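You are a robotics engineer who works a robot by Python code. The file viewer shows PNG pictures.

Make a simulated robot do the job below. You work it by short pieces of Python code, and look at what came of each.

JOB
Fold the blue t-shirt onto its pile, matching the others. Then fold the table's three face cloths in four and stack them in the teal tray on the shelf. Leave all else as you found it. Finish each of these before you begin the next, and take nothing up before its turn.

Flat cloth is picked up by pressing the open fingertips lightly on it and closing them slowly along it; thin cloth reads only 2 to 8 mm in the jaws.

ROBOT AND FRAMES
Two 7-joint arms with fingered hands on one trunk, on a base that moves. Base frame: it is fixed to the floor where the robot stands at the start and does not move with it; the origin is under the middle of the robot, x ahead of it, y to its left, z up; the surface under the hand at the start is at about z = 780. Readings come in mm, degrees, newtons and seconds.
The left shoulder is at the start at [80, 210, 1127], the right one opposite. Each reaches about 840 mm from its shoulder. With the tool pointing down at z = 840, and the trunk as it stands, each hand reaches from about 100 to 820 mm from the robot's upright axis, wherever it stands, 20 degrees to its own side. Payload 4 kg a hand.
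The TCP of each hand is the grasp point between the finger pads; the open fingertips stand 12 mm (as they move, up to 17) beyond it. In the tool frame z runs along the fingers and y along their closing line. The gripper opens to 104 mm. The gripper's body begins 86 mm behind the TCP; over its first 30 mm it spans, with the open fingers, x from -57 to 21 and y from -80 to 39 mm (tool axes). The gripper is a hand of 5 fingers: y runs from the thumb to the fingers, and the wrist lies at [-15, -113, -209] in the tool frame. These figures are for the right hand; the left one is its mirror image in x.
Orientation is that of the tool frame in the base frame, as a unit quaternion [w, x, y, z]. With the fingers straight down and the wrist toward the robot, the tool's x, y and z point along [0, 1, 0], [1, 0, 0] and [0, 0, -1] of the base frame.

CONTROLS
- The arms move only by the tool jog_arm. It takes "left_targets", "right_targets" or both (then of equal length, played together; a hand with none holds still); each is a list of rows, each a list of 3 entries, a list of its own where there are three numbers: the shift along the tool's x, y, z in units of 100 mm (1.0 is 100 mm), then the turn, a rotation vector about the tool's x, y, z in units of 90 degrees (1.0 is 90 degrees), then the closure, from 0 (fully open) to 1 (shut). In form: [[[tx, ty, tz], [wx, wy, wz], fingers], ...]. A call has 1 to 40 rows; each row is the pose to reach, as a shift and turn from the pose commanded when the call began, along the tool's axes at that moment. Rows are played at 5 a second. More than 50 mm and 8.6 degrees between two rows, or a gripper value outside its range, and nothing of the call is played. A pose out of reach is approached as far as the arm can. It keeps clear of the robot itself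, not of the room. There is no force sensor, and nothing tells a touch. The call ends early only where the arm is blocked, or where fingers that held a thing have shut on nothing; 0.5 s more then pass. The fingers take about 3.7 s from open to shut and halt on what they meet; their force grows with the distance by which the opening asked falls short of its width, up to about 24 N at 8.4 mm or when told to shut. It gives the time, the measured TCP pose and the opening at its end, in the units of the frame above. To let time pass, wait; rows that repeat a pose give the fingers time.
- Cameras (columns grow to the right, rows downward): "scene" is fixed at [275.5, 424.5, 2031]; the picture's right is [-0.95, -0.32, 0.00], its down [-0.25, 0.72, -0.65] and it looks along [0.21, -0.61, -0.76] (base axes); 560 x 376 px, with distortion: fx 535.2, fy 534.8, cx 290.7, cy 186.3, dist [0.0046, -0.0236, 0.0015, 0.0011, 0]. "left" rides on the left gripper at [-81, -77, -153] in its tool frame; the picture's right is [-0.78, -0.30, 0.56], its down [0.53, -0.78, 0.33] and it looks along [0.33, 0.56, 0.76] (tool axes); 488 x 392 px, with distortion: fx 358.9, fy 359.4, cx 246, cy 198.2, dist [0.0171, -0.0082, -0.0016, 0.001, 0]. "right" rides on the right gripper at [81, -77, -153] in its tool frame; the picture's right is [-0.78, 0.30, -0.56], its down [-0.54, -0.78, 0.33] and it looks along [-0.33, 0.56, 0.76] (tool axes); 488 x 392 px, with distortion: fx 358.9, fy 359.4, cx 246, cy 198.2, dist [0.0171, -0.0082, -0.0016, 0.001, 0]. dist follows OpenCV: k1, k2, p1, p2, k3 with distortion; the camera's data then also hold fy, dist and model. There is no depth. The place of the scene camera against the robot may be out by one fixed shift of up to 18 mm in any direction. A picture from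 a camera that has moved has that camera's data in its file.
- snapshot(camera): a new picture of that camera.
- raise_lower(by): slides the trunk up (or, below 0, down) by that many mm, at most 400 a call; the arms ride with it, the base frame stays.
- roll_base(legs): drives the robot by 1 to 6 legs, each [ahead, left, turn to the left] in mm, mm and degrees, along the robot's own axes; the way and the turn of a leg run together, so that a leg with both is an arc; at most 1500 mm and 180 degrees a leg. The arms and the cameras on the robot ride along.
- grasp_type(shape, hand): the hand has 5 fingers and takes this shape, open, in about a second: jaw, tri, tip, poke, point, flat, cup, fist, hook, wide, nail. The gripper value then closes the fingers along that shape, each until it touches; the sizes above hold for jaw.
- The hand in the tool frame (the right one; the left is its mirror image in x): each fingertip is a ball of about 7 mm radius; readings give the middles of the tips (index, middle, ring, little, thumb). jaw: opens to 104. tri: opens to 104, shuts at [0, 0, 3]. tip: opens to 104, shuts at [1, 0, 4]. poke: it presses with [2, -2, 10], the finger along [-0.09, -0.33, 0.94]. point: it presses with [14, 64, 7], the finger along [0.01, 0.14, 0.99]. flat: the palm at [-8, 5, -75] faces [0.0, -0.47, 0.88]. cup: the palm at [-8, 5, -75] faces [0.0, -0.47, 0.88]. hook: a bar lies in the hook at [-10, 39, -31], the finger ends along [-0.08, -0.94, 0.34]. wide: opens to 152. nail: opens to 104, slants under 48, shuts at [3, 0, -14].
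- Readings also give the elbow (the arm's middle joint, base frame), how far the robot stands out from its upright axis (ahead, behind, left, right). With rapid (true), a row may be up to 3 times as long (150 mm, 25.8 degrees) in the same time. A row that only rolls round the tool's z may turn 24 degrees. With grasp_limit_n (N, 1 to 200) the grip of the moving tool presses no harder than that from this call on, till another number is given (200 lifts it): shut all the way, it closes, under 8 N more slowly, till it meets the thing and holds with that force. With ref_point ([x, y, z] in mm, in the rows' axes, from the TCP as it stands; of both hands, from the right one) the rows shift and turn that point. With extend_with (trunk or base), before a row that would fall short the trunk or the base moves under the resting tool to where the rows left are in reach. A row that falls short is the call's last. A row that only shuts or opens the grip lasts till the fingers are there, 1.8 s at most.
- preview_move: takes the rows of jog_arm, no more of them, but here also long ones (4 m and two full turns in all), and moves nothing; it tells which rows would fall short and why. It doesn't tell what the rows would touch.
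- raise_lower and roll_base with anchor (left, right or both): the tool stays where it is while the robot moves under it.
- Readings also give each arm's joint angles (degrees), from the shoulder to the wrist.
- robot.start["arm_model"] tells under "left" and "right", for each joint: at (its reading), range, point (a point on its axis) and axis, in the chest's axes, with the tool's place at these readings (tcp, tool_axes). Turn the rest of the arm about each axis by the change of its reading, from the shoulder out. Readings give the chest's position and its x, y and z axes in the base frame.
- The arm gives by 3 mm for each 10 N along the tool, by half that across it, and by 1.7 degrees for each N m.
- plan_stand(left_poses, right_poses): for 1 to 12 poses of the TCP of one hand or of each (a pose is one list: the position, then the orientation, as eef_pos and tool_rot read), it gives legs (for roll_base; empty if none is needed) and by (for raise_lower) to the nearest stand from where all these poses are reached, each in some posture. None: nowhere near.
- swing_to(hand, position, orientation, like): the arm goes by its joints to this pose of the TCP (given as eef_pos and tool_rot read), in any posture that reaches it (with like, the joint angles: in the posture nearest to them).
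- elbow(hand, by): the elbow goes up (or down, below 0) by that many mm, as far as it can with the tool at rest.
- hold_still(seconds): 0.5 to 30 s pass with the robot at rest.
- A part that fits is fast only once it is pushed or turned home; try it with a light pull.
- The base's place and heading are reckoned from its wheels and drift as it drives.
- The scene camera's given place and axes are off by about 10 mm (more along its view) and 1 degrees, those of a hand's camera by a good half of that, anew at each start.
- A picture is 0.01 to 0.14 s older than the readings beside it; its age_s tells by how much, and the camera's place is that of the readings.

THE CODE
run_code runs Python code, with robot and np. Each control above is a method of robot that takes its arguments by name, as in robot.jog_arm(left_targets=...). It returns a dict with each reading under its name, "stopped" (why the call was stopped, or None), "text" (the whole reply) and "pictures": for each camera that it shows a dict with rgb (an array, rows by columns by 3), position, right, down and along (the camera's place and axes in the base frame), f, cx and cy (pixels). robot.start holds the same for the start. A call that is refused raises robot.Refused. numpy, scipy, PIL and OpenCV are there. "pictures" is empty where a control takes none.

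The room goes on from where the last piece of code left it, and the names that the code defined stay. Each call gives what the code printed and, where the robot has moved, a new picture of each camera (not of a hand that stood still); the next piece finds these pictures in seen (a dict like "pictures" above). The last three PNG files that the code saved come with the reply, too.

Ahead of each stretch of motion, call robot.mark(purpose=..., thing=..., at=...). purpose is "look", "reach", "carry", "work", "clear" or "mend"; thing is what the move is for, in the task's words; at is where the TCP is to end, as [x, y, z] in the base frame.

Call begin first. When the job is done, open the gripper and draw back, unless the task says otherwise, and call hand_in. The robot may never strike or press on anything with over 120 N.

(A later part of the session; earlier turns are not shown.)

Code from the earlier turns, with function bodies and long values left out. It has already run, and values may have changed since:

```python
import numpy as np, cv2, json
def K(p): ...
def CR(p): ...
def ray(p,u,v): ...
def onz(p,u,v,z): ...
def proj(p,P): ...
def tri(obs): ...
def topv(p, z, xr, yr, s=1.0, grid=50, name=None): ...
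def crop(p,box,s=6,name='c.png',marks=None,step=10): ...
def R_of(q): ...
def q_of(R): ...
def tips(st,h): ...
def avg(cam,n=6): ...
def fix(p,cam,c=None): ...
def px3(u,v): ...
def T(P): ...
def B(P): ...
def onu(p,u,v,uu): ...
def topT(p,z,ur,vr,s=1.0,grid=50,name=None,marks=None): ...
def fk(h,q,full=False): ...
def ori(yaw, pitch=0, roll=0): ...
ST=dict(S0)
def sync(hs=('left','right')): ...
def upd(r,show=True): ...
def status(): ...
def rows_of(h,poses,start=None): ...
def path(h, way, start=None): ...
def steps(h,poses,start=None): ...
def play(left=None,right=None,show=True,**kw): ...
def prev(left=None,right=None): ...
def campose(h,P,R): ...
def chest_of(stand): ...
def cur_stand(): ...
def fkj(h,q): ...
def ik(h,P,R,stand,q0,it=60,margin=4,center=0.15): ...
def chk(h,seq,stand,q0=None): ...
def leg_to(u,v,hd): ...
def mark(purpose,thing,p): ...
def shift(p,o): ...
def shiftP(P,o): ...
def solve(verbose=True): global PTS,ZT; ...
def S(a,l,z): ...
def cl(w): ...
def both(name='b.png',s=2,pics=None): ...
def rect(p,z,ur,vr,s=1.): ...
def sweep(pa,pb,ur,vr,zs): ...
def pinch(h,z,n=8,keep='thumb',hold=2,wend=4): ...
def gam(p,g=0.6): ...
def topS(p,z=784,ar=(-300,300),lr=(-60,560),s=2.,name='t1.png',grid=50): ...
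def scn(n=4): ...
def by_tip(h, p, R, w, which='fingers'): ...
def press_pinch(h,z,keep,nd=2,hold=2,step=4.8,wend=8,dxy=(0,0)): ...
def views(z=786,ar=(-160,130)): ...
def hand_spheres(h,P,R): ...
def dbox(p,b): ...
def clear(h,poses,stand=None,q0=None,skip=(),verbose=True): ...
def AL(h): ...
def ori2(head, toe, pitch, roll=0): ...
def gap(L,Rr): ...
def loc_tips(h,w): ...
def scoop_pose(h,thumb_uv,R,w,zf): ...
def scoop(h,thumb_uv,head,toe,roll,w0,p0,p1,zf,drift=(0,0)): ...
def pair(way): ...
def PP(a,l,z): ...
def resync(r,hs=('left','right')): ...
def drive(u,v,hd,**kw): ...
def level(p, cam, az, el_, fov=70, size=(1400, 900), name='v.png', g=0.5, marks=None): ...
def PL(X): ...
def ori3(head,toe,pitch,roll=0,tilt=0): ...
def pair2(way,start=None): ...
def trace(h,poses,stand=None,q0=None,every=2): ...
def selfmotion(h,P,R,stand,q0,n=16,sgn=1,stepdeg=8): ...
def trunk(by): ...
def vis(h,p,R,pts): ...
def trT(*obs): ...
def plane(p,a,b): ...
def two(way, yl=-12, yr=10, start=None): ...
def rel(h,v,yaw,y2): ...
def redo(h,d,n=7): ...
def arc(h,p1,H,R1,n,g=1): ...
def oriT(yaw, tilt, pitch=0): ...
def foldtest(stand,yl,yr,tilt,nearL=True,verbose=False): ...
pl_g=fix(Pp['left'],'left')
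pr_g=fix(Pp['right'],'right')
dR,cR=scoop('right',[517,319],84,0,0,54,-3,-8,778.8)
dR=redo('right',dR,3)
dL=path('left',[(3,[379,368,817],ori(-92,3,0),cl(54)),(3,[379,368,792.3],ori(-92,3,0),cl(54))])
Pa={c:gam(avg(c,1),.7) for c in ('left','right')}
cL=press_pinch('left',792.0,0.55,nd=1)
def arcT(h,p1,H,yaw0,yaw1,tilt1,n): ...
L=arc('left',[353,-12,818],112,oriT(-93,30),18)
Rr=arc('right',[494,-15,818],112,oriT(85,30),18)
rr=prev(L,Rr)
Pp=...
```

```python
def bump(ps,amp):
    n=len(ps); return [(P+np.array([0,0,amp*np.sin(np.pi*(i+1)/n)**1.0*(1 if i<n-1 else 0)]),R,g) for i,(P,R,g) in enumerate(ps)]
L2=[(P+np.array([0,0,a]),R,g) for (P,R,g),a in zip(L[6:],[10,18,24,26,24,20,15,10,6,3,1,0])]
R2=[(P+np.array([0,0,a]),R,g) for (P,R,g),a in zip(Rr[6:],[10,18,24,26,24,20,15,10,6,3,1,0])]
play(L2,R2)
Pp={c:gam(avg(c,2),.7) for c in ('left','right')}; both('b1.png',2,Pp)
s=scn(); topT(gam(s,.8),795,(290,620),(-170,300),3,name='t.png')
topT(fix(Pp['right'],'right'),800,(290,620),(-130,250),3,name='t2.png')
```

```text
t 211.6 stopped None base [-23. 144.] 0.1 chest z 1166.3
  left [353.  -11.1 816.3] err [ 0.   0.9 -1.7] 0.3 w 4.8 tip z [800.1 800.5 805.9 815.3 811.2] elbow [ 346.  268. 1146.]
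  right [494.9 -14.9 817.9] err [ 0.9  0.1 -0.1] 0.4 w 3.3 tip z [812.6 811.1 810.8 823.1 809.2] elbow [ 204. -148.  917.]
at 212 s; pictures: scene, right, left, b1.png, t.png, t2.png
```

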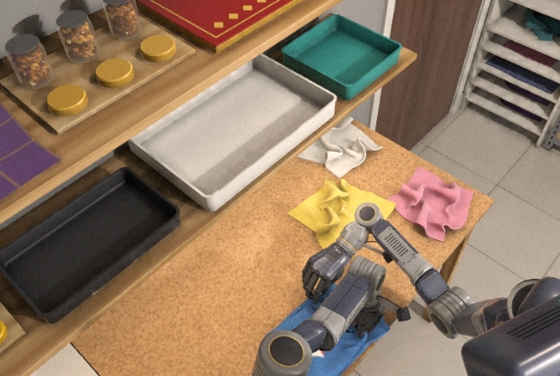

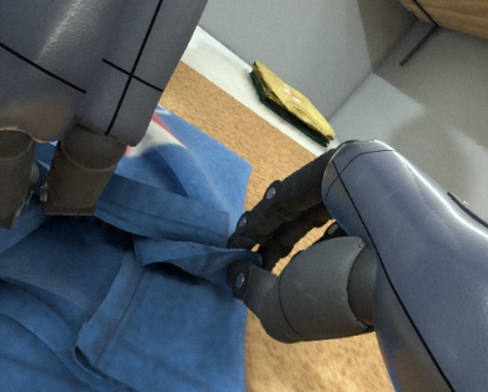

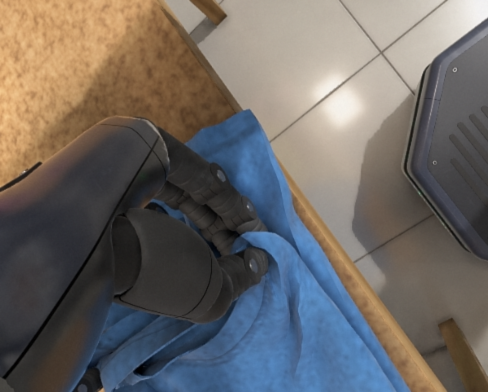

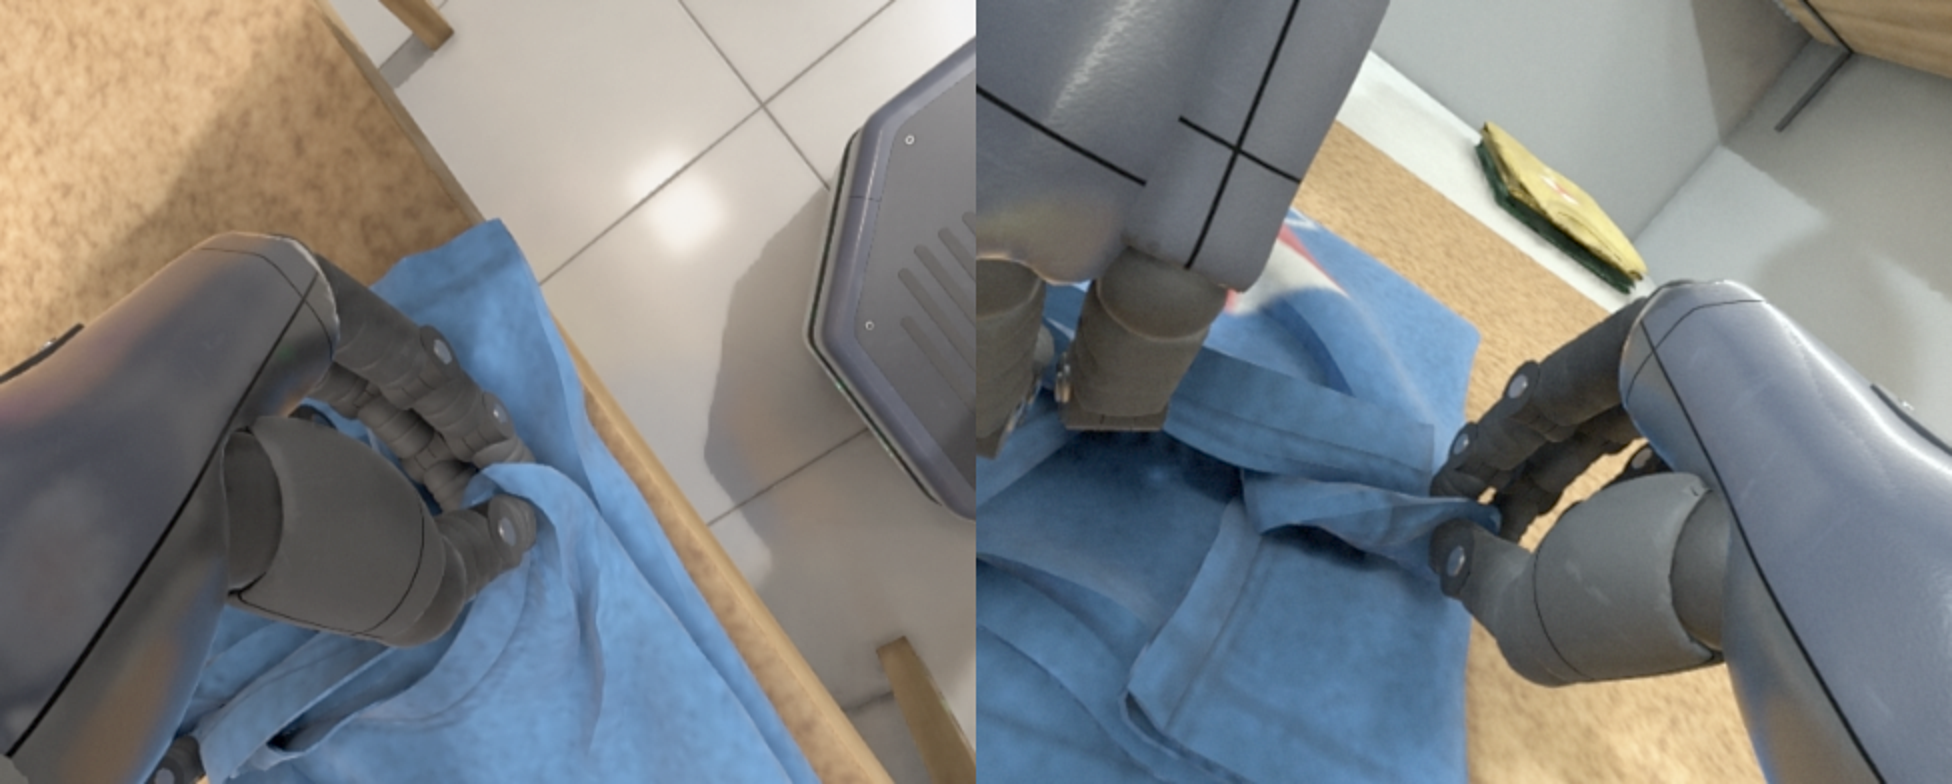

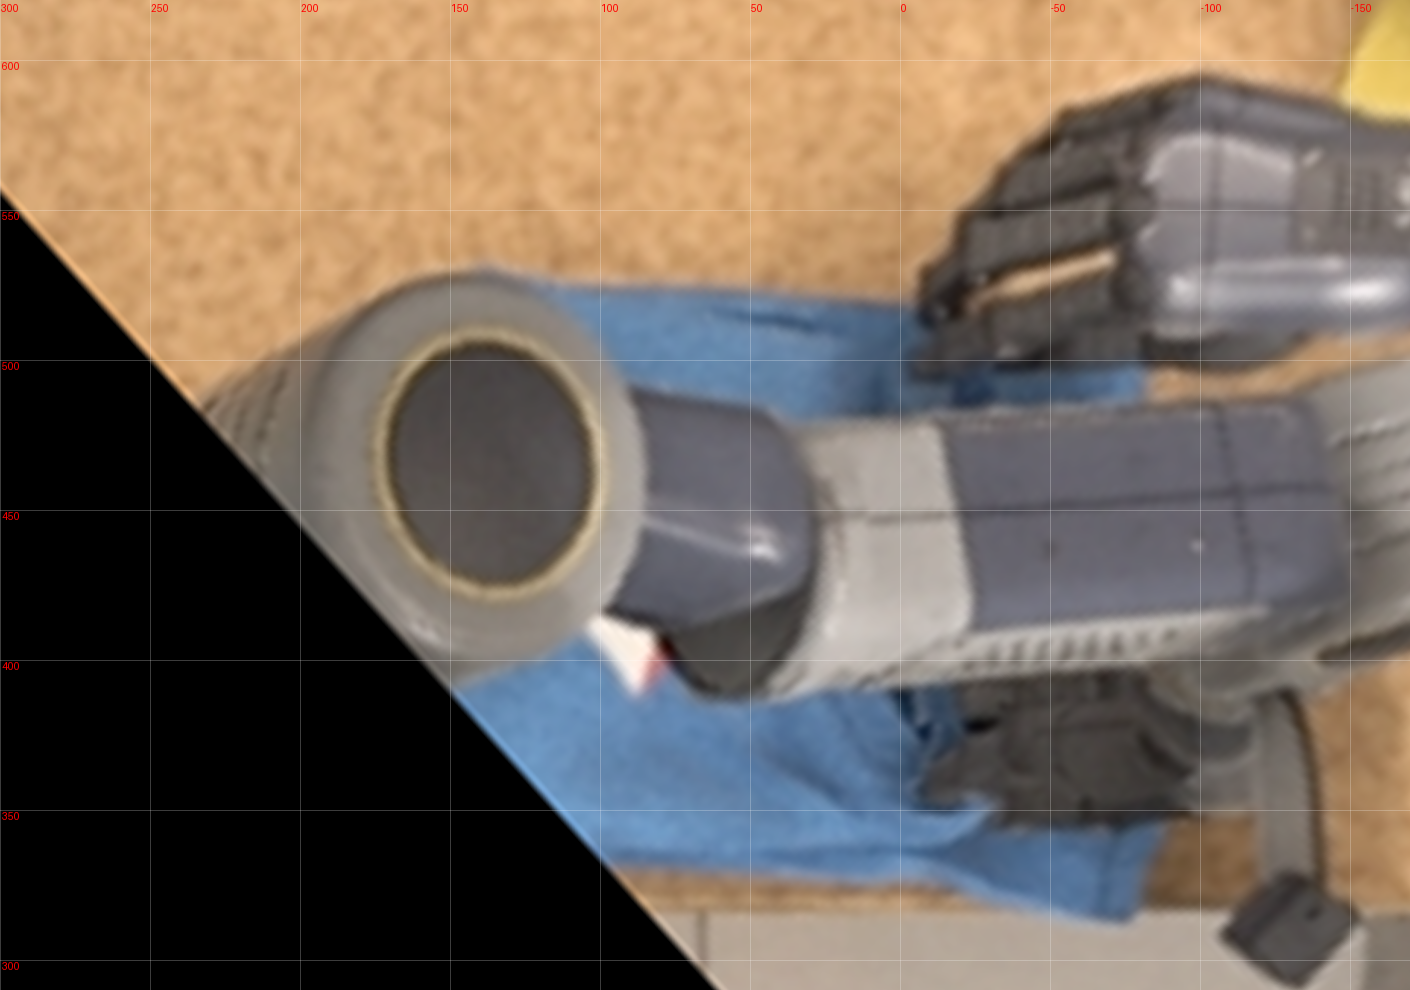

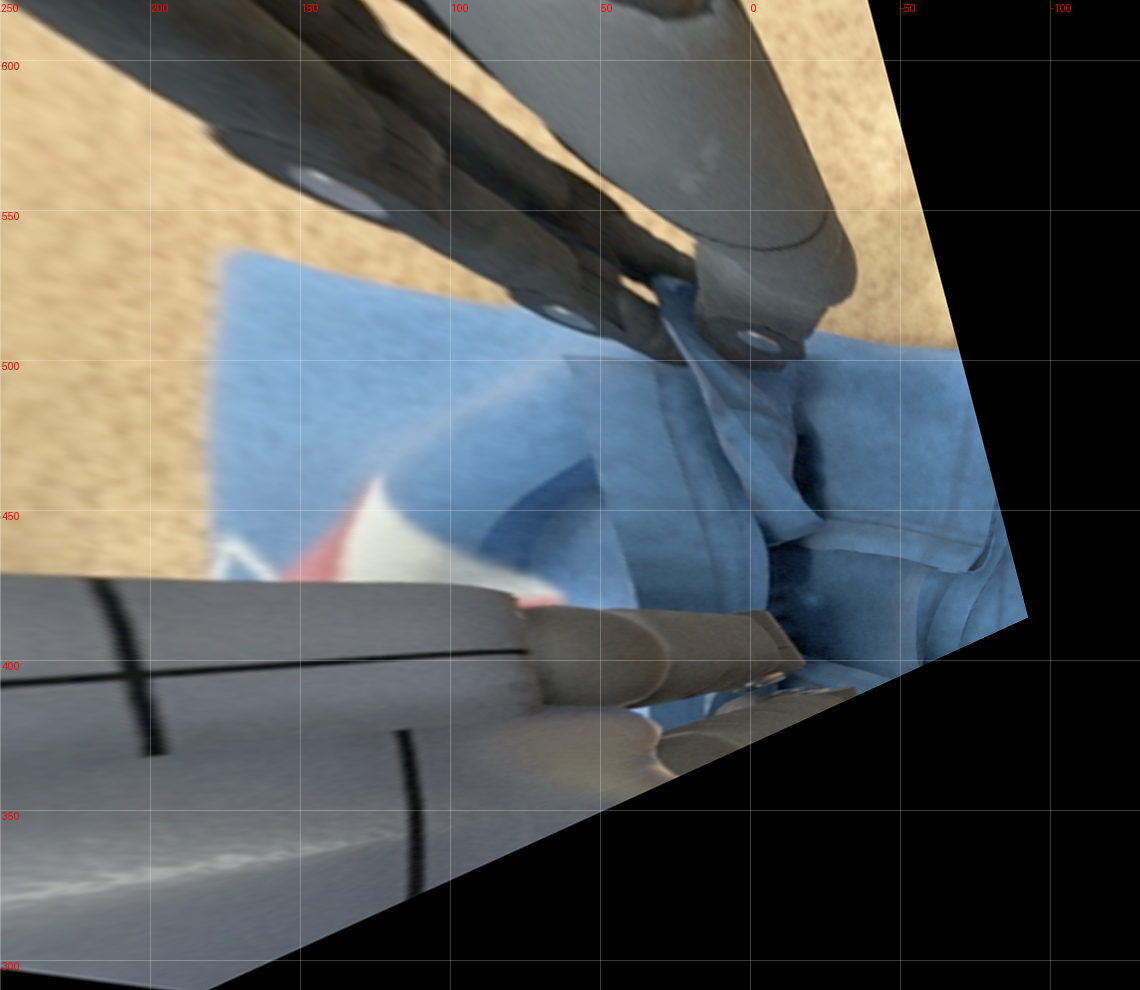

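```python
L=path('left',[(5,[347,-56,816],oriT(-93,32),1)]); Rr=path('right',[(5,[490,-58,816],oriT(85,32),1)])
rr=prev(L,Rr)
if 'every row' in rr['text']:
    play(L,Rr)
    Pp={c:gam(avg(c,2),.7) for c in ('left','right')}; both('b1.png',2,Pp)
    s=scn(); topT(gam(s,.8),797,(290,620),(-170,300),3,name='t.png')
    topT(fix(Pp['right'],'right'),805,(290,620),(-130,250),3,name='t2.png')
```

```text
every row is in reach
left fingertips at the last pose, as now bent (base frame): [[292.0, -186.0, 806.0], [307.0, -193.0, 805.0], [324.0, -198.0, 810.0], [335.0, -212.0, 820.0], [302.0, -180.0, 815.0]]
right fingertips at the last pose, as now bent (base frame): [[430.0, -227.0, 817.0], [445.0, -237.0, 816.0], [457.0, -251.0, 816.0], [469.0, -262.0, 826.0], [428.0, -242.0, 814.0]]
t 215.9 stopped None base [-23. 144.] 0.1 chest z 1164.9
  left [347.4 -55.  814.2] err [ 0.4  1.  -1.8] 0.3 w 4.8 tip z [797.8 798.2 803.7 812.8 809.2] elbow [ 325.  218. 1134.]
  right [490.1 -57.4 815.5] err [ 0.1  0.6 -0.5] 0.5 w 3.3 tip z [810.7 809.1 808.5 820.5 806.7] elbow [ 206. -167.  924.]
at 217 s; pictures: scene, right, left, b1.png, t.png, t2.png
```

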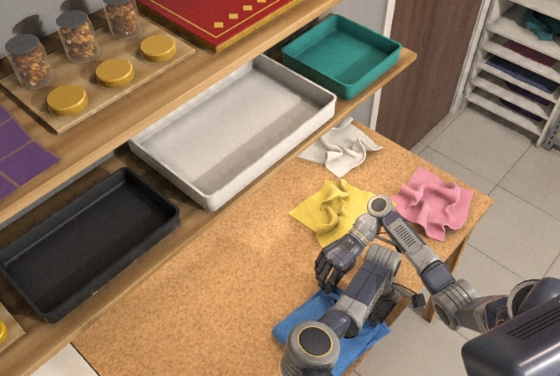

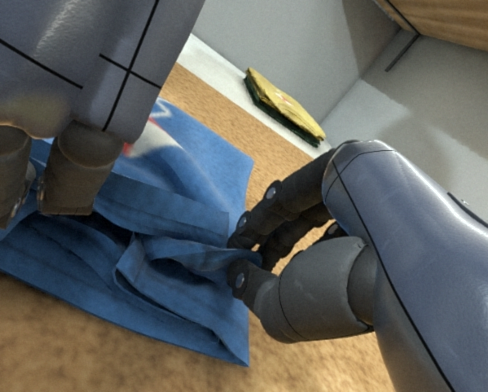

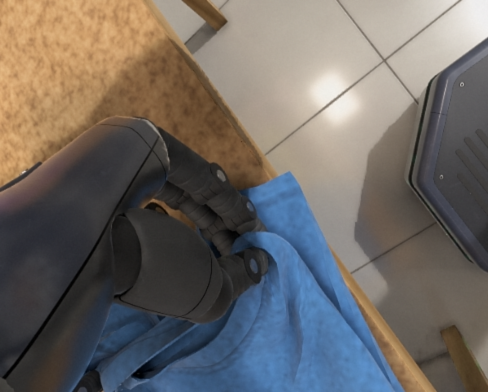

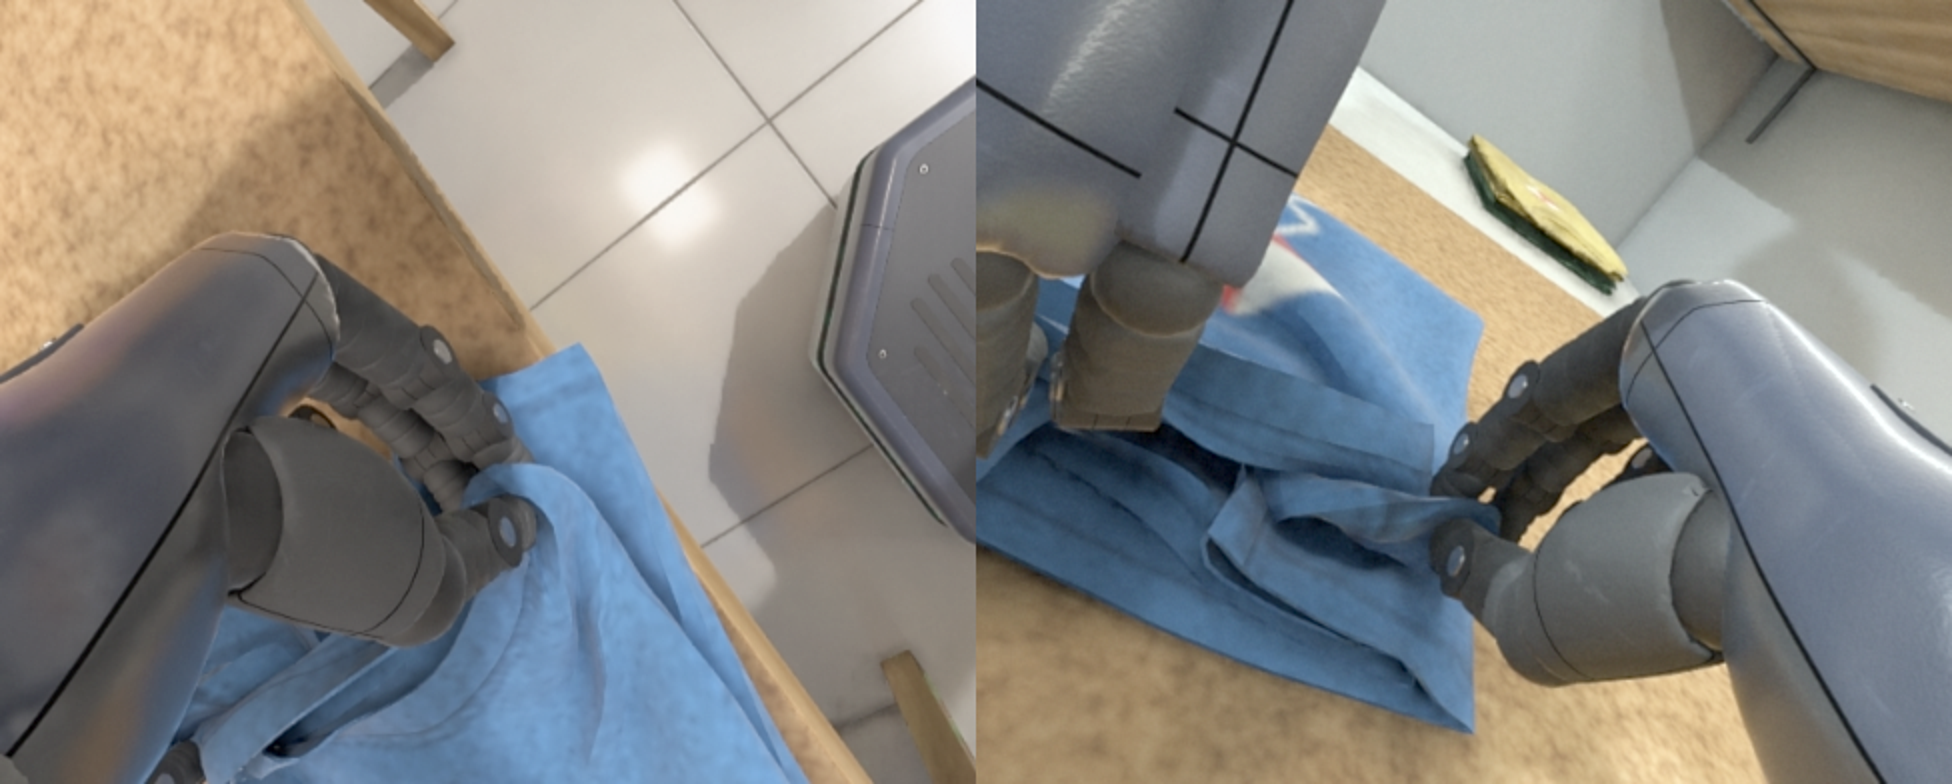

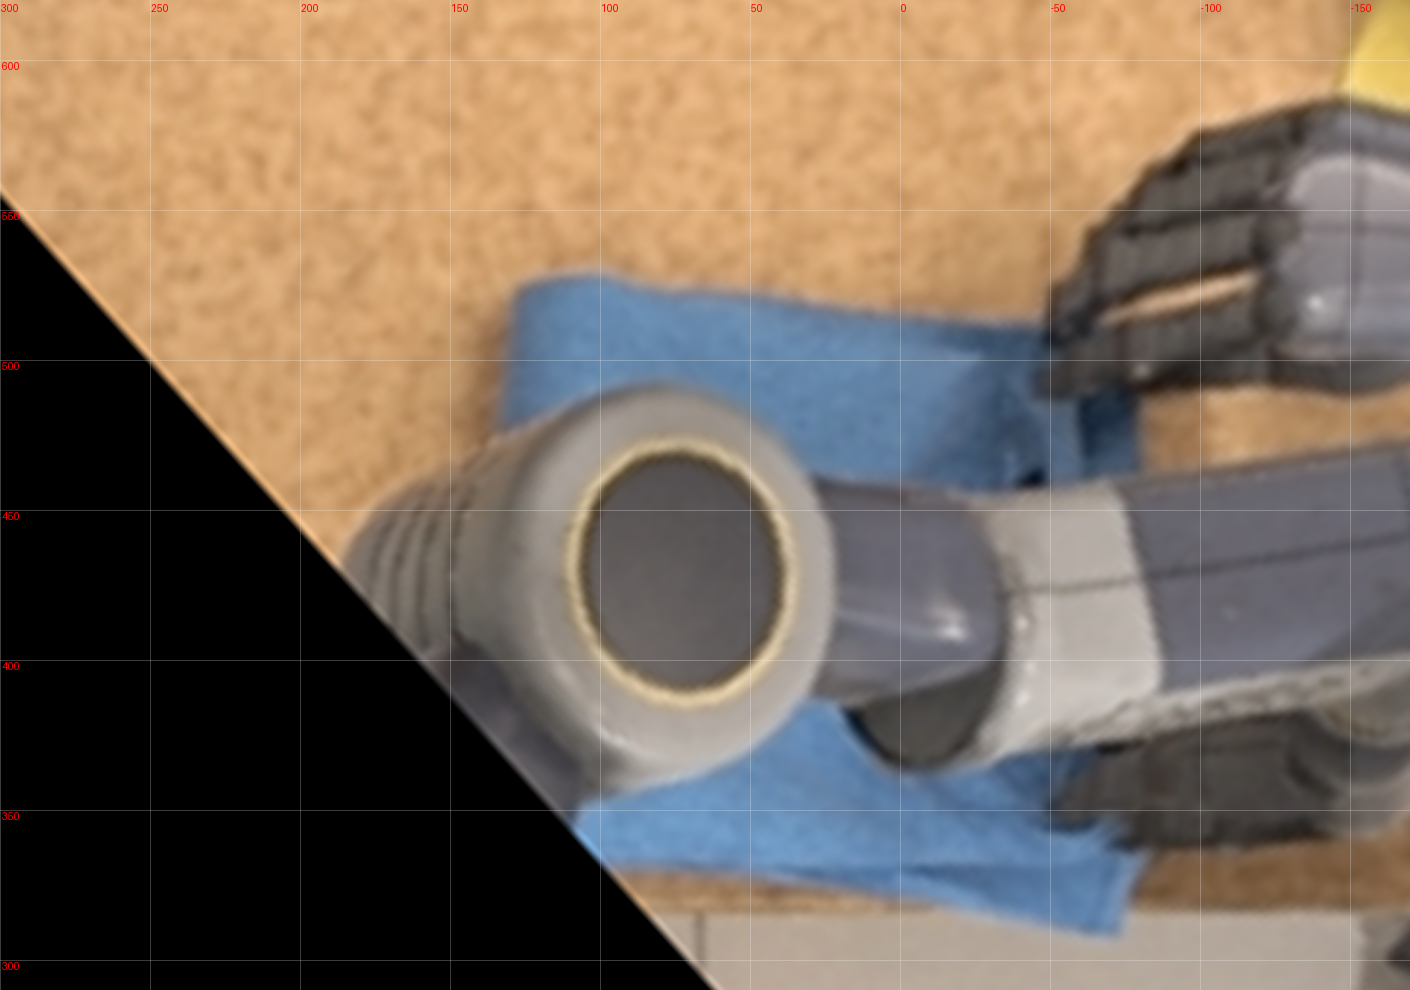

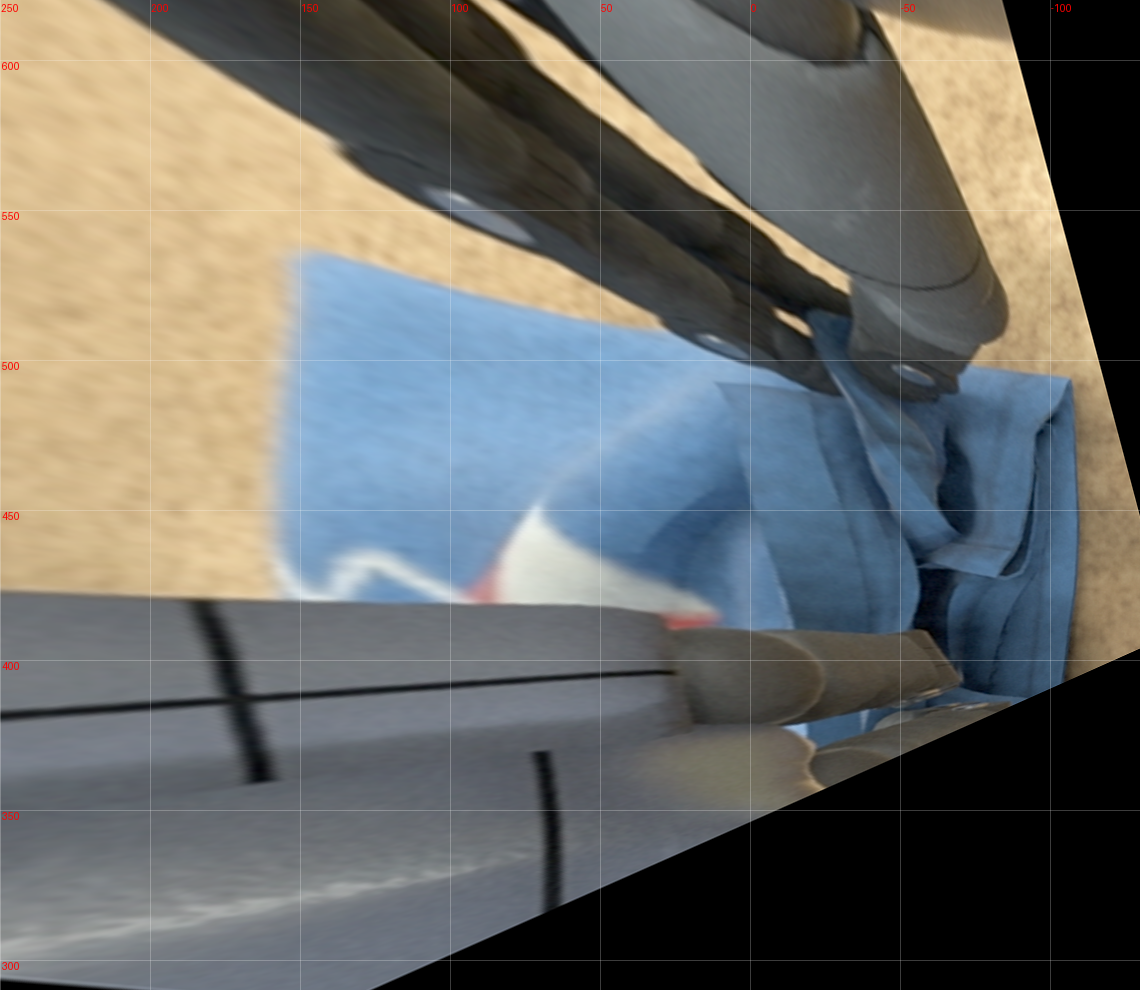

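```python
L=path('left',[(4,[347,-57,819],oriT(-93,30),cl(26)),(4,[343,-122,817],oriT(-93,14),cl(26)),(3,[345,-125,870],oriT(-88,5),cl(30)),(9,[380,150,920],ori(-35,-8,0),cl(45))])
Rr=path('right',[(4,[490,-59,819],oriT(85,30),cl(26)),(4,[486,-124,817],oriT(85,14),cl(26)),(3,[486,-130,870],oriT(80,5),cl(30)),(9,[400,-120,920],ori(35,-8,0),cl(45))])
print(gap(L,Rr),steps('left',L),steps('right',Rr)); clear('left',L); clear('right',Rr); rr=prev(L,Rr)
```

```text
(24, 14, 3, 2) (np.float64(46.4), np.float64(5.9)) (np.float64(23.6), np.float64(5.2))
left ik err 0.0 {'table': (16, 0, 0)} q [ 27.  77. -87. 113.  57. -79.  50.]
right ik err 0.2 {'table': (34, 0, 7)} q [ 78.  72. -83. 112.  78. -74.  -4.]
every row is in reach
left fingertips at the last pose, as now bent (base frame): [[409.0, -17.0, 913.0], [424.0, -8.0, 913.0], [435.0, 6.0, 917.0], [450.0, 11.0, 930.0], [407.0, -2.0, 918.0]]
right fingertips at the last pose, as now bent (base frame): [[332.0, -254.0, 912.0], [334.0, -272.0, 914.0], [332.0, -290.0, 918.0], [339.0, -304.0, 930.0], [320.0, -262.0, 919.0]]
at 220 s; pictures: scene
```

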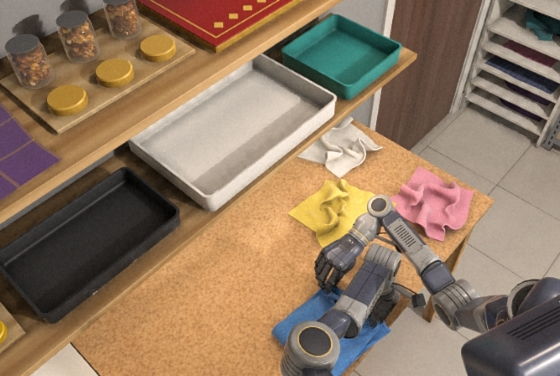

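```python
mark('clear','blue t-shirt',[380,150,920])
play(L,Rr)
Pp={c:gam(avg(c,3),.7) for c in ('left','right')}
pl_f=fix(Pp['left'],'left'); pr_f=fix(Pp['right'],'right')
topT(pl_f,800,(280,580),(-150,200),3.5,name='t1.png'); topT(pr_f,800,(280,580),(-150,200),3.5,name='t2.png')
s=scn(); topT(gam(s,.8),800,(280,580),(-150,200),3.5,name='t.png')
```

```text
t 225.3 stopped None base [-23. 144.] 0.1 chest z 1164.1
  left [379.7 151.5 918.9] err [-0.3  1.5 -1.1] 0.2 w 44.2 tip z [903.7 903.8 906.9 919.5 913.3] elbow [ 312.  489. 1260.]
  right [ 399.6 -119.4  919.2] err [-0.4  0.6 -0.8] 0.5 w 43.0 tip z [904.3 904.8 908.  919.8 912.6] elbow [ 133. -233.  927.]
at 225 s; pictures: scene, right, left, t1.png, t2.png, t.png
```

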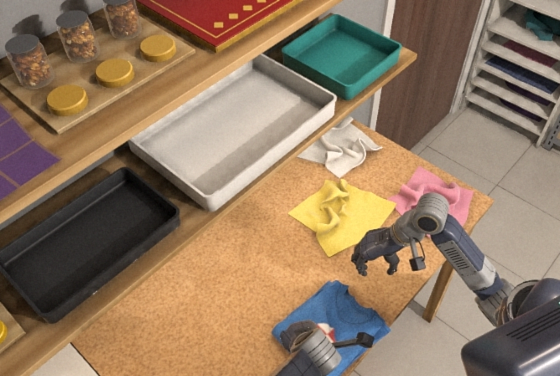

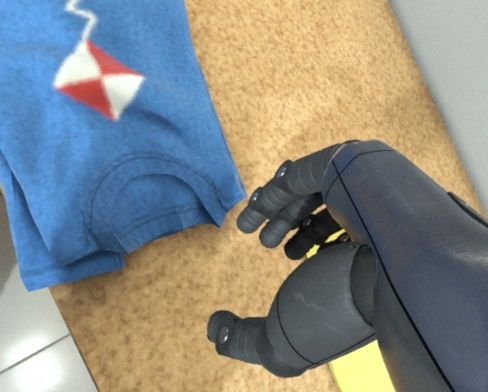

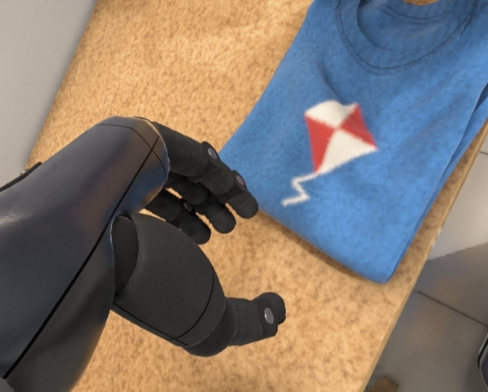

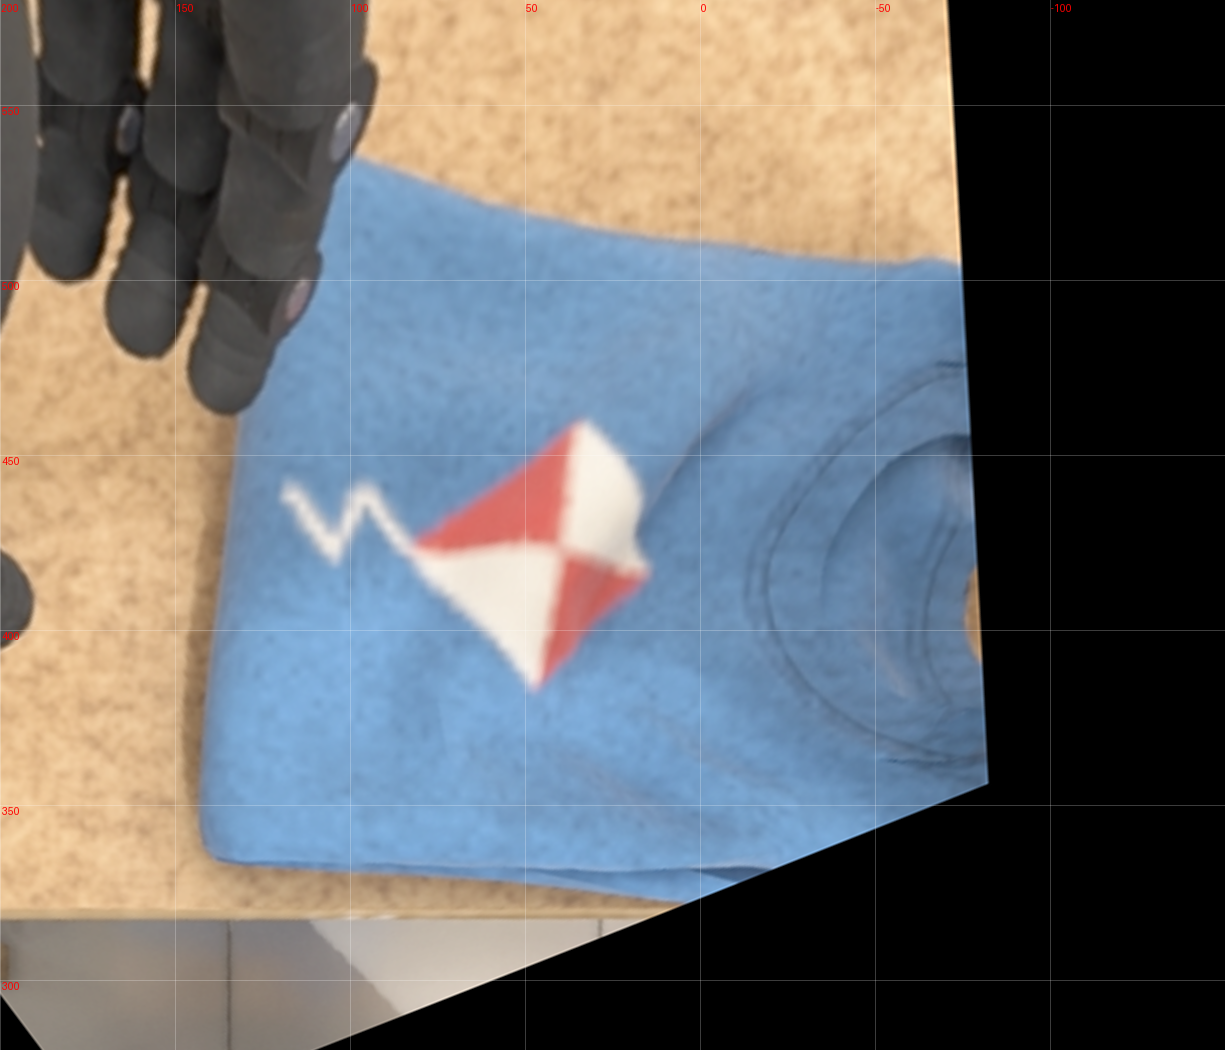

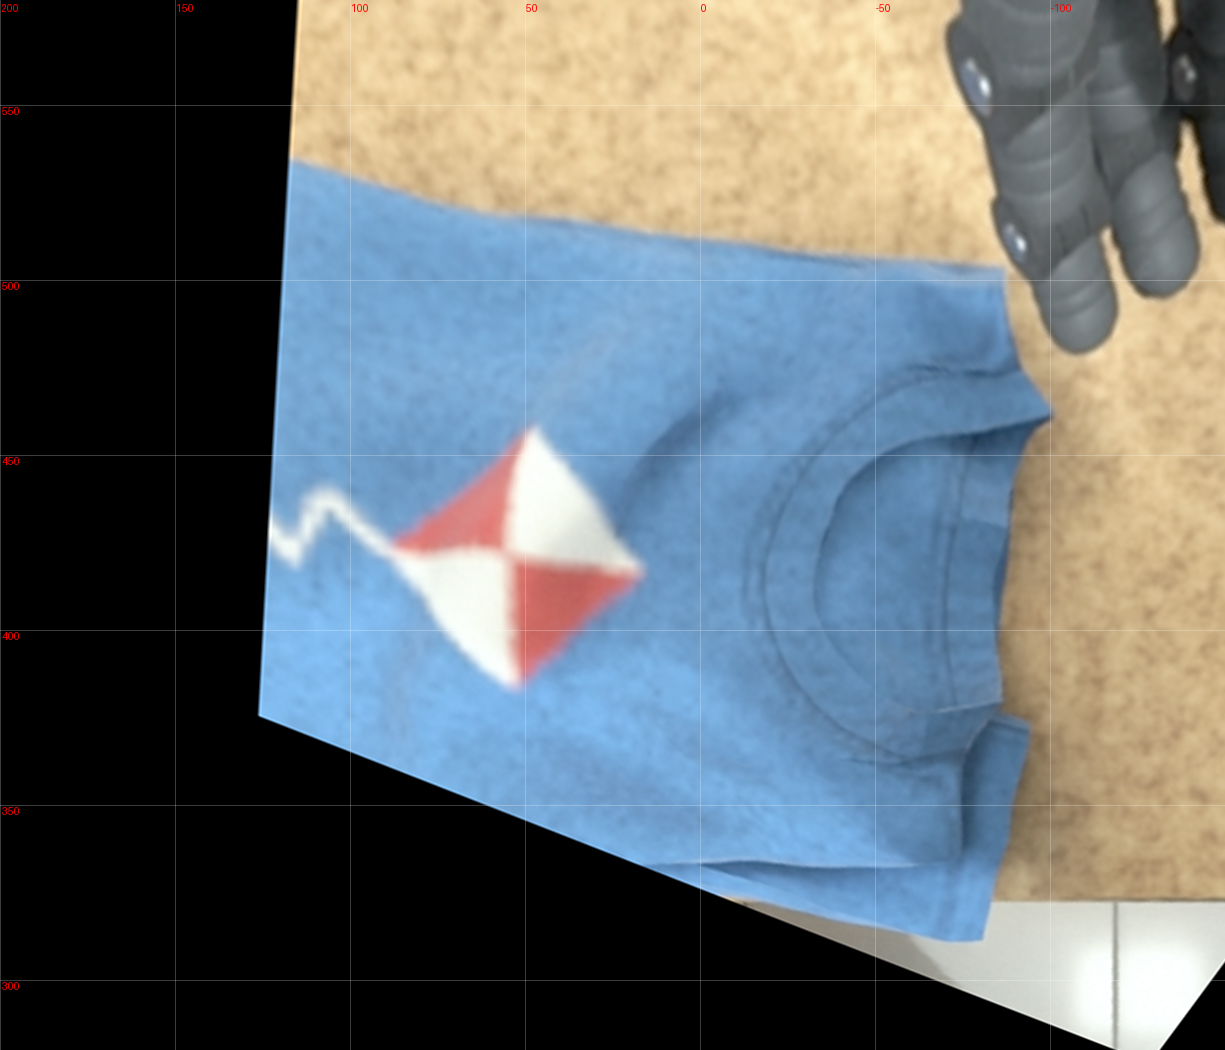

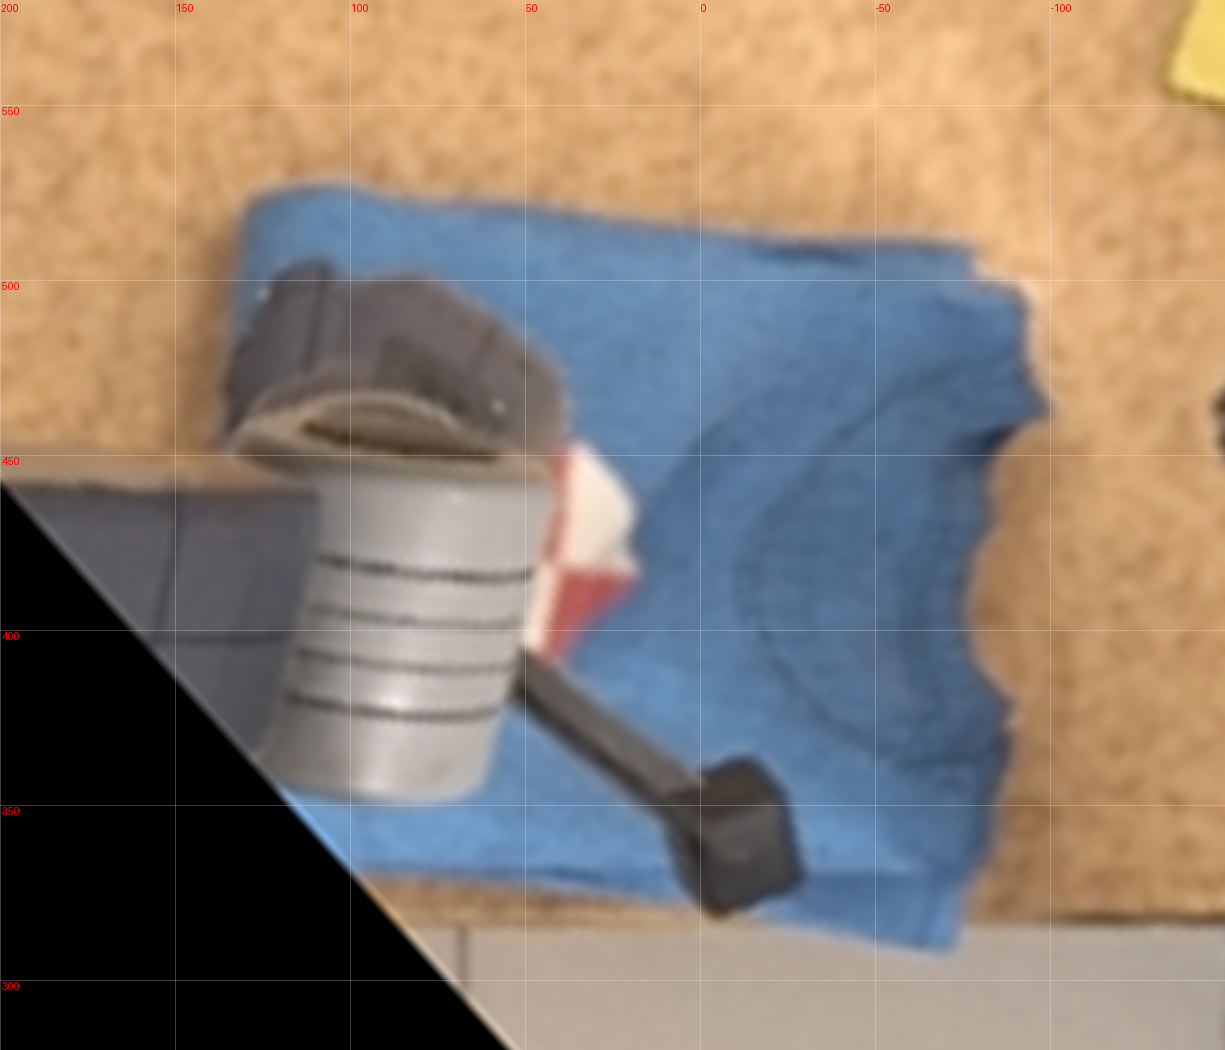

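```python
for nm,a,b in (('kite c',(336,130),(101,77)),('kite far',(305,113),(144,77)),('kite near',(377,149),(54,86)),('kite top',(357,103),(115,121)),('kite bot',(317,173),(88,42))):
    print(nm,trT((pl_f,*a),(pr_f,*b)))
def dense(pa,pb,ur,vr,zs,s=1.0,win=15):
    # plane sweep stereo
    best=None
    for z in zs:
        A=np.array(topT(pa,z,ur,vr,s,grid=0)).astype(np.float32).mean(2); Bb=np.array(topT(pb,z,ur,vr,s,grid=0)).astype(np.float32).mean(2)
        val=(A>3)&(Bb>3)
        A=cv2.GaussianBlur(A,(0,0),.8)-cv2.GaussianBlur(A,(0,0),3.5); Bb=cv2.GaussianBlur(Bb,(0,0),.8)-cv2.GaussianBlur(Bb,(0,0),3.5)
        f=lambda x:cv2.blur(x,(win,win))
        c=f(A*Bb)/np.sqrt(f(A*A)*f(Bb*Bb)+1e-6); c[~val]=-1
        if best is None: best=c.copy(); zb=np.full(c.shape,z,float)
        m=c>best; best[m]=c[m]; zb[m]=z
    return zb,best
zb,cb_=dense(pl_f,pr_f,(300,550),(-110,160),np.arange(776,835,1.0),1.5,23)
print('   ',[v for v in range(150,-100,-20)])
for u in range(530,310,-20):
    print(u,[int(zb[int((550-u)*1.5),int((160-v)*1.5)]) if cb_[int((550-u)*1.5),int((160-v)*1.5)]>.45 else 0 for v in range(150,-100,-20)])
```

```text
kite c (array([414.7,  46.2, 817.3]), array([0., 0.]))
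kite far (array([448.2,  39.6, 817.8]), array([0.2, 0.2]))
kite near (array([381. ,  49.5, 808.9]), array([0.8, 0.8]))
kite top (array([415.2,  15.4, 802. ]), array([0.1, 0.1]))
kite bot (array([421.4,  82.6, 804.4]), array([1.2, 1.2]))
    [150, 130, 110, 90, 70, 50, 30, 10, -10, -30, -50, -70, -90]
530 [0, 0, 0, 830, 0, 0, 0, 0, 782, 782, 781, 782, 0]
510 [0, 0, 0, 820, 0, 0, 0, 797, 795, 0, 0, 0, 0]
490 [0, 0, 814, 816, 812, 811, 810, 812, 810, 805, 0, 0, 0]
470 [0, 0, 787, 814, 812, 810, 813, 817, 812, 805, 810, 789, 0]
450 [0, 782, 786, 817, 815, 818, 820, 816, 807, 809, 809, 796, 0]
430 [0, 781, 782, 813, 809, 821, 821, 806, 806, 805, 810, 0, 0]
410 [0, 0, 0, 808, 809, 819, 805, 802, 801, 802, 0, 792, 0]
390 [0, 0, 0, 806, 813, 811, 798, 800, 803, 803, 786, 793, 0]
370 [0, 0, 0, 0, 807, 801, 796, 0, 801, 807, 811, 0, 0]
350 [0, 0, 0, 0, 0, 0, 0, 0, 804, 806, 0, 0, 0]
330 [0, 0, 0, 0, 0, 0, 0, 0, 0, 0, 0, 0, 0]
at 225 s; pictures: none, as the robot has not moved
```

```python
def tipc(h,R,w):
    t=T(loc_tips(h,w)@R.T); return t[:2].mean(0),t[3],t[:3,2].min()
def edge_grip(h,v,toe,roll,th,F0u,Thu,zF,wend=12,n=15,head=0):
    # fingers run straight along u at height zF (centres); the thumb stays at u=Thu and rises
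    R=ori2(head,toe,th,roll); out=[]
    f1,t1,_=tipc(h,R,50); f2,t2,_=tipc(h,R,60); k=((f2-t2)[0]-(f1-t1)[0])/10
    w0=50+((F0u-Thu)-(f1-t1)[0])/k
    for i in range(n+1):
        w=w0*(1-i/n); we=max(w,wend); f,t,zm=tipc(h,R,we)
        P=np.array([Thu-t[0],v-f[1],zF-zm])
        if i in (0,n//2,n): print(h,'w',round(w),'TCP',P.round(),'F',(P+f).round(),'Th',(P+t).round())
        out.append((B(P),R,cl(w) if i<n else 1.0))
    return out
gL=edge_grip('left',106,-22,-3,30,384,307,796); gR=edge_grip('right',-38,22,3,30,380,307,796)
print(gap(gL,gR))
for st in ((-23,144,0,1164),(-100,60,0,1164),(-140,60,0,1164),(-140,60,0,1100),(-100,60,0,1100),(-60,60,0,1164)):
    print(st)
    for h,g in (('left',gL),('right',gR)):
        for q0 in (ST[h+'_joint angles'],):
            q=chk(h,[(T(g[0][0]),g[0][1]),(T(g[-1][0]),g[-1][1])],st,q0)
```

```text
left w 81 TCP [343. 122. 777.] F [384. 106. 797.] Th [307. 139. 752.]
left w 43 TCP [328. 115. 787.] F [354. 106. 797.] Th [307. 125. 770.]
left w 0 TCP [316. 109. 794.] F [329. 106. 797.] Th [307. 113. 785.]
right w 76 TCP [341. -53. 779.] F [380. -38. 797.] Th [307. -70. 754.]
right w 41 TCP [327. -46. 787.] F [352. -38. 797.] Th [307. -56. 771.]
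right w 0 TCP [316. -41. 794.] F [329. -38. 797.] Th [307. -45. 785.]
(14, 13, 10, 10)
(-23, 144, 0, 1164)
left [343. 122. 777.] err 0.3 q [  28.   45. -132.  107.  -34.  -83.   93.] elbow [244. 470. 961.] wrist [154. 189. 906.]
left [316. 109. 794.] err 0.2 q [  27.   39. -131.  111.  -38.  -88.   87.] elbow [224. 460. 939.] wrist [127. 176. 923.]
right [341. -53. 779.] err 0.1 q [  71.  -39.  -18.  117.   57.  -69. -102.] elbow [-18. 125. 943.] wrist [ 152. -120.  907.]
right [316. -41. 794.] err 0.1 q [  61.  -44.  -11.  122.   61.  -66. -101.] elbow [-56. 127. 962.] wrist [ 127. -108.  923.]
(-100, 60, 0, 1164)
left [343. 122. 777.] err 0.3 q [  57.   49. -132.  107.  -37.  -55.   85.] elbow [ 94. 475. 977.] wrist [154. 189. 906.]
left [316. 109. 794.] err 0.3 q [  58.   46. -135.  113.  -38.  -61.   82.] elbow [ 87. 470. 968.] wrist [127. 176. 923.]
right [341. -53. 779.] err 0.0 q [ 53. -31. -38. 110.  39. -38. -75.] elbow [-132.  -23.  914.] wrist [ 152. -120.  907.]
right [316. -41. 794.] err 0.0 q [ 47. -36. -34. 115.  37. -37. -74.] elbow [-160.  -18.  931.] wrist [ 127. -108.  923.]
(-140, 60, 0, 1164)
left [343. 122. 777.] err 0.3 q [  50.   52. -126.  102.  -32.  -52.   87.] elbow [ 83. 469. 990.] wrist [154. 189. 906.]
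left [316. 109. 794.] err 0.1 q [  56.   45. -126.  108.  -33.  -54.   77.] elbow [ 47. 463. 961.] wrist [127. 176. 923.]
right [341. -53. 779.] err 0.1 q [ 54. -20. -46. 104.  32. -35. -61.] elbow [-142.  -62.  888.] wrist [ 152. -120.  907.]
right [316. -41. 794.] err 0.0 q [ 50. -27. -42. 110.  29. -36. -62.] elbow [-166.  -44.  903.] wrist [ 127. -108.  923.]
(-140, 60, 0, 1100)
left [343. 122. 777.] err 0.3 q [  43.   67. -124.  112.  -19.  -60.   90.] elbow [130. 476. 994.] wrist [154. 189. 906.]
left [316. 109. 794.] err 0.1 q [  48.   58. -121.  118.  -20.  -64.   78.] elbow [100. 474. 950.] wrist [127. 176. 923.]
right [341. -53. 779.] err 0.0 q [ 54. -16. -51. 115.  19. -44. -44.] elbow [-132.  -80.  816.] wrist [ 152. -120.  907.]
right [316. -41. 794.] err 0.0 q [ 50. -23. -49. 121.  16. -46. -44.] elbow [-155.  -61.  828.] wrist [ 127. -108.  923.]
(-100, 60, 0, 1100)
left [343. 122. 777.] err 0.3 q [  49.   61. -128.  118.  -25.  -64.   85.] elbow [141. 484. 964.] wrist [154. 189. 906.]
left [316. 109. 794.] err 0.2 q [  53.   53. -127.  123.  -26.  -69.   76.] elbow [115. 476. 929.] wrist [127. 176. 923.]
right [341. -53. 779.] err 0.0 q [ 54. -29. -44. 121.  25. -46. -59.] elbow [-128.  -29.  846.] wrist [ 152. -120.  907.]
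right [316. -41. 794.] err 0.0 q [ 48. -35. -41. 126.  22. -45. -58.] elbow [-155.  -23.  862.] wrist [ 127. -108.  923.]
(-60, 60, 0, 1164)
left [343. 122. 777.] err 0.0 q [  59.   49. -141.  112.  -42.  -62.   88.] elbow [128. 480. 978.] wrist [154. 189. 906.]
left [316. 109. 794.] err 0.3 q [  50.   52. -143.  117.  -40.  -74.   92.] elbow [166. 466. 990.] wrist [127. 176. 923.]
right [341. -53. 779.] err 0.0 q [ 50. -39. -30. 114.  47. -40. -87.] elbow [-121.    1.  944.] wrist [ 152. -120.  907.]
right [316. -41. 794.] err 0.1 q [ 41. -44. -26. 119.  46. -35. -84.] elbow [-156.  -12.  960.] wrist [ 127. -108.  923.]
at 225 s; pictures: none, as the robot has not moved
```

```python
mark('reach','blue t-shirt',[343,122,777])
drive(-115,55,0)
L=path('left',[(8,T(gL[0][0])+[-12,0,75],gL[0][1],gL[0][2])]); Rr=path('right',[(8,T(gR[0][0])+[-12,0,75],gR[0][1],gR[0][2])])
print(gap(L,Rr),steps('left',L),steps('right',Rr)); clear('left',L); clear('right',Rr)
rr=prev(L+gL[::3],Rr+gR[::3])
```

```text
t 228.0 stopped None base [-113.   56.] -0.5 chest z 1165.0
  left [286.6  60.3 919. ] err [-0.2  1.5 -1.1] 0.2 w 44.2 tip z [903.8 903.9 907.  919.6 914.3] elbow [ 224.  408. 1230.]
  right [ 305.7 -209.9  919. ] err [-0.4  0.6 -0.8] 0.5 w 43.0 tip z [904.1 904.6 907.8 919.6 912.4] elbow [  38. -323.  927.]
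[-92.11048917141856, -89.21418201873807, -0.10000000000000142] [500.0, 270.0, 420.0, 440.0]
(39, 7, 10, 10) (np.float64(18.8), np.float64(4.9)) (np.float64(31.7), np.float64(4.9))
left ik err 0.1 {} q [  64.   47. -124.  120.  -24.  -57.   65.]
right ik err 0.3 {} q [  80.   46. -127.  122.  -21.  -46.   55.]
every row is in reach
left fingertips at the last pose, as now bent (base frame): [[350.0, -42.0, 802.0], [362.0, -31.0, 805.0], [371.0, -18.0, 811.0], [377.0, -6.0, 825.0], [318.0, 1.0, 776.0]]
right fingertips at the last pose, as now bent (base frame): [[306.0, -151.0, 804.0], [305.0, -168.0, 807.0], [302.0, -184.0, 812.0], [297.0, -196.0, 826.0], [252.0, -160.0, 776.0]]
at 228 s; pictures: scene, right, left
```

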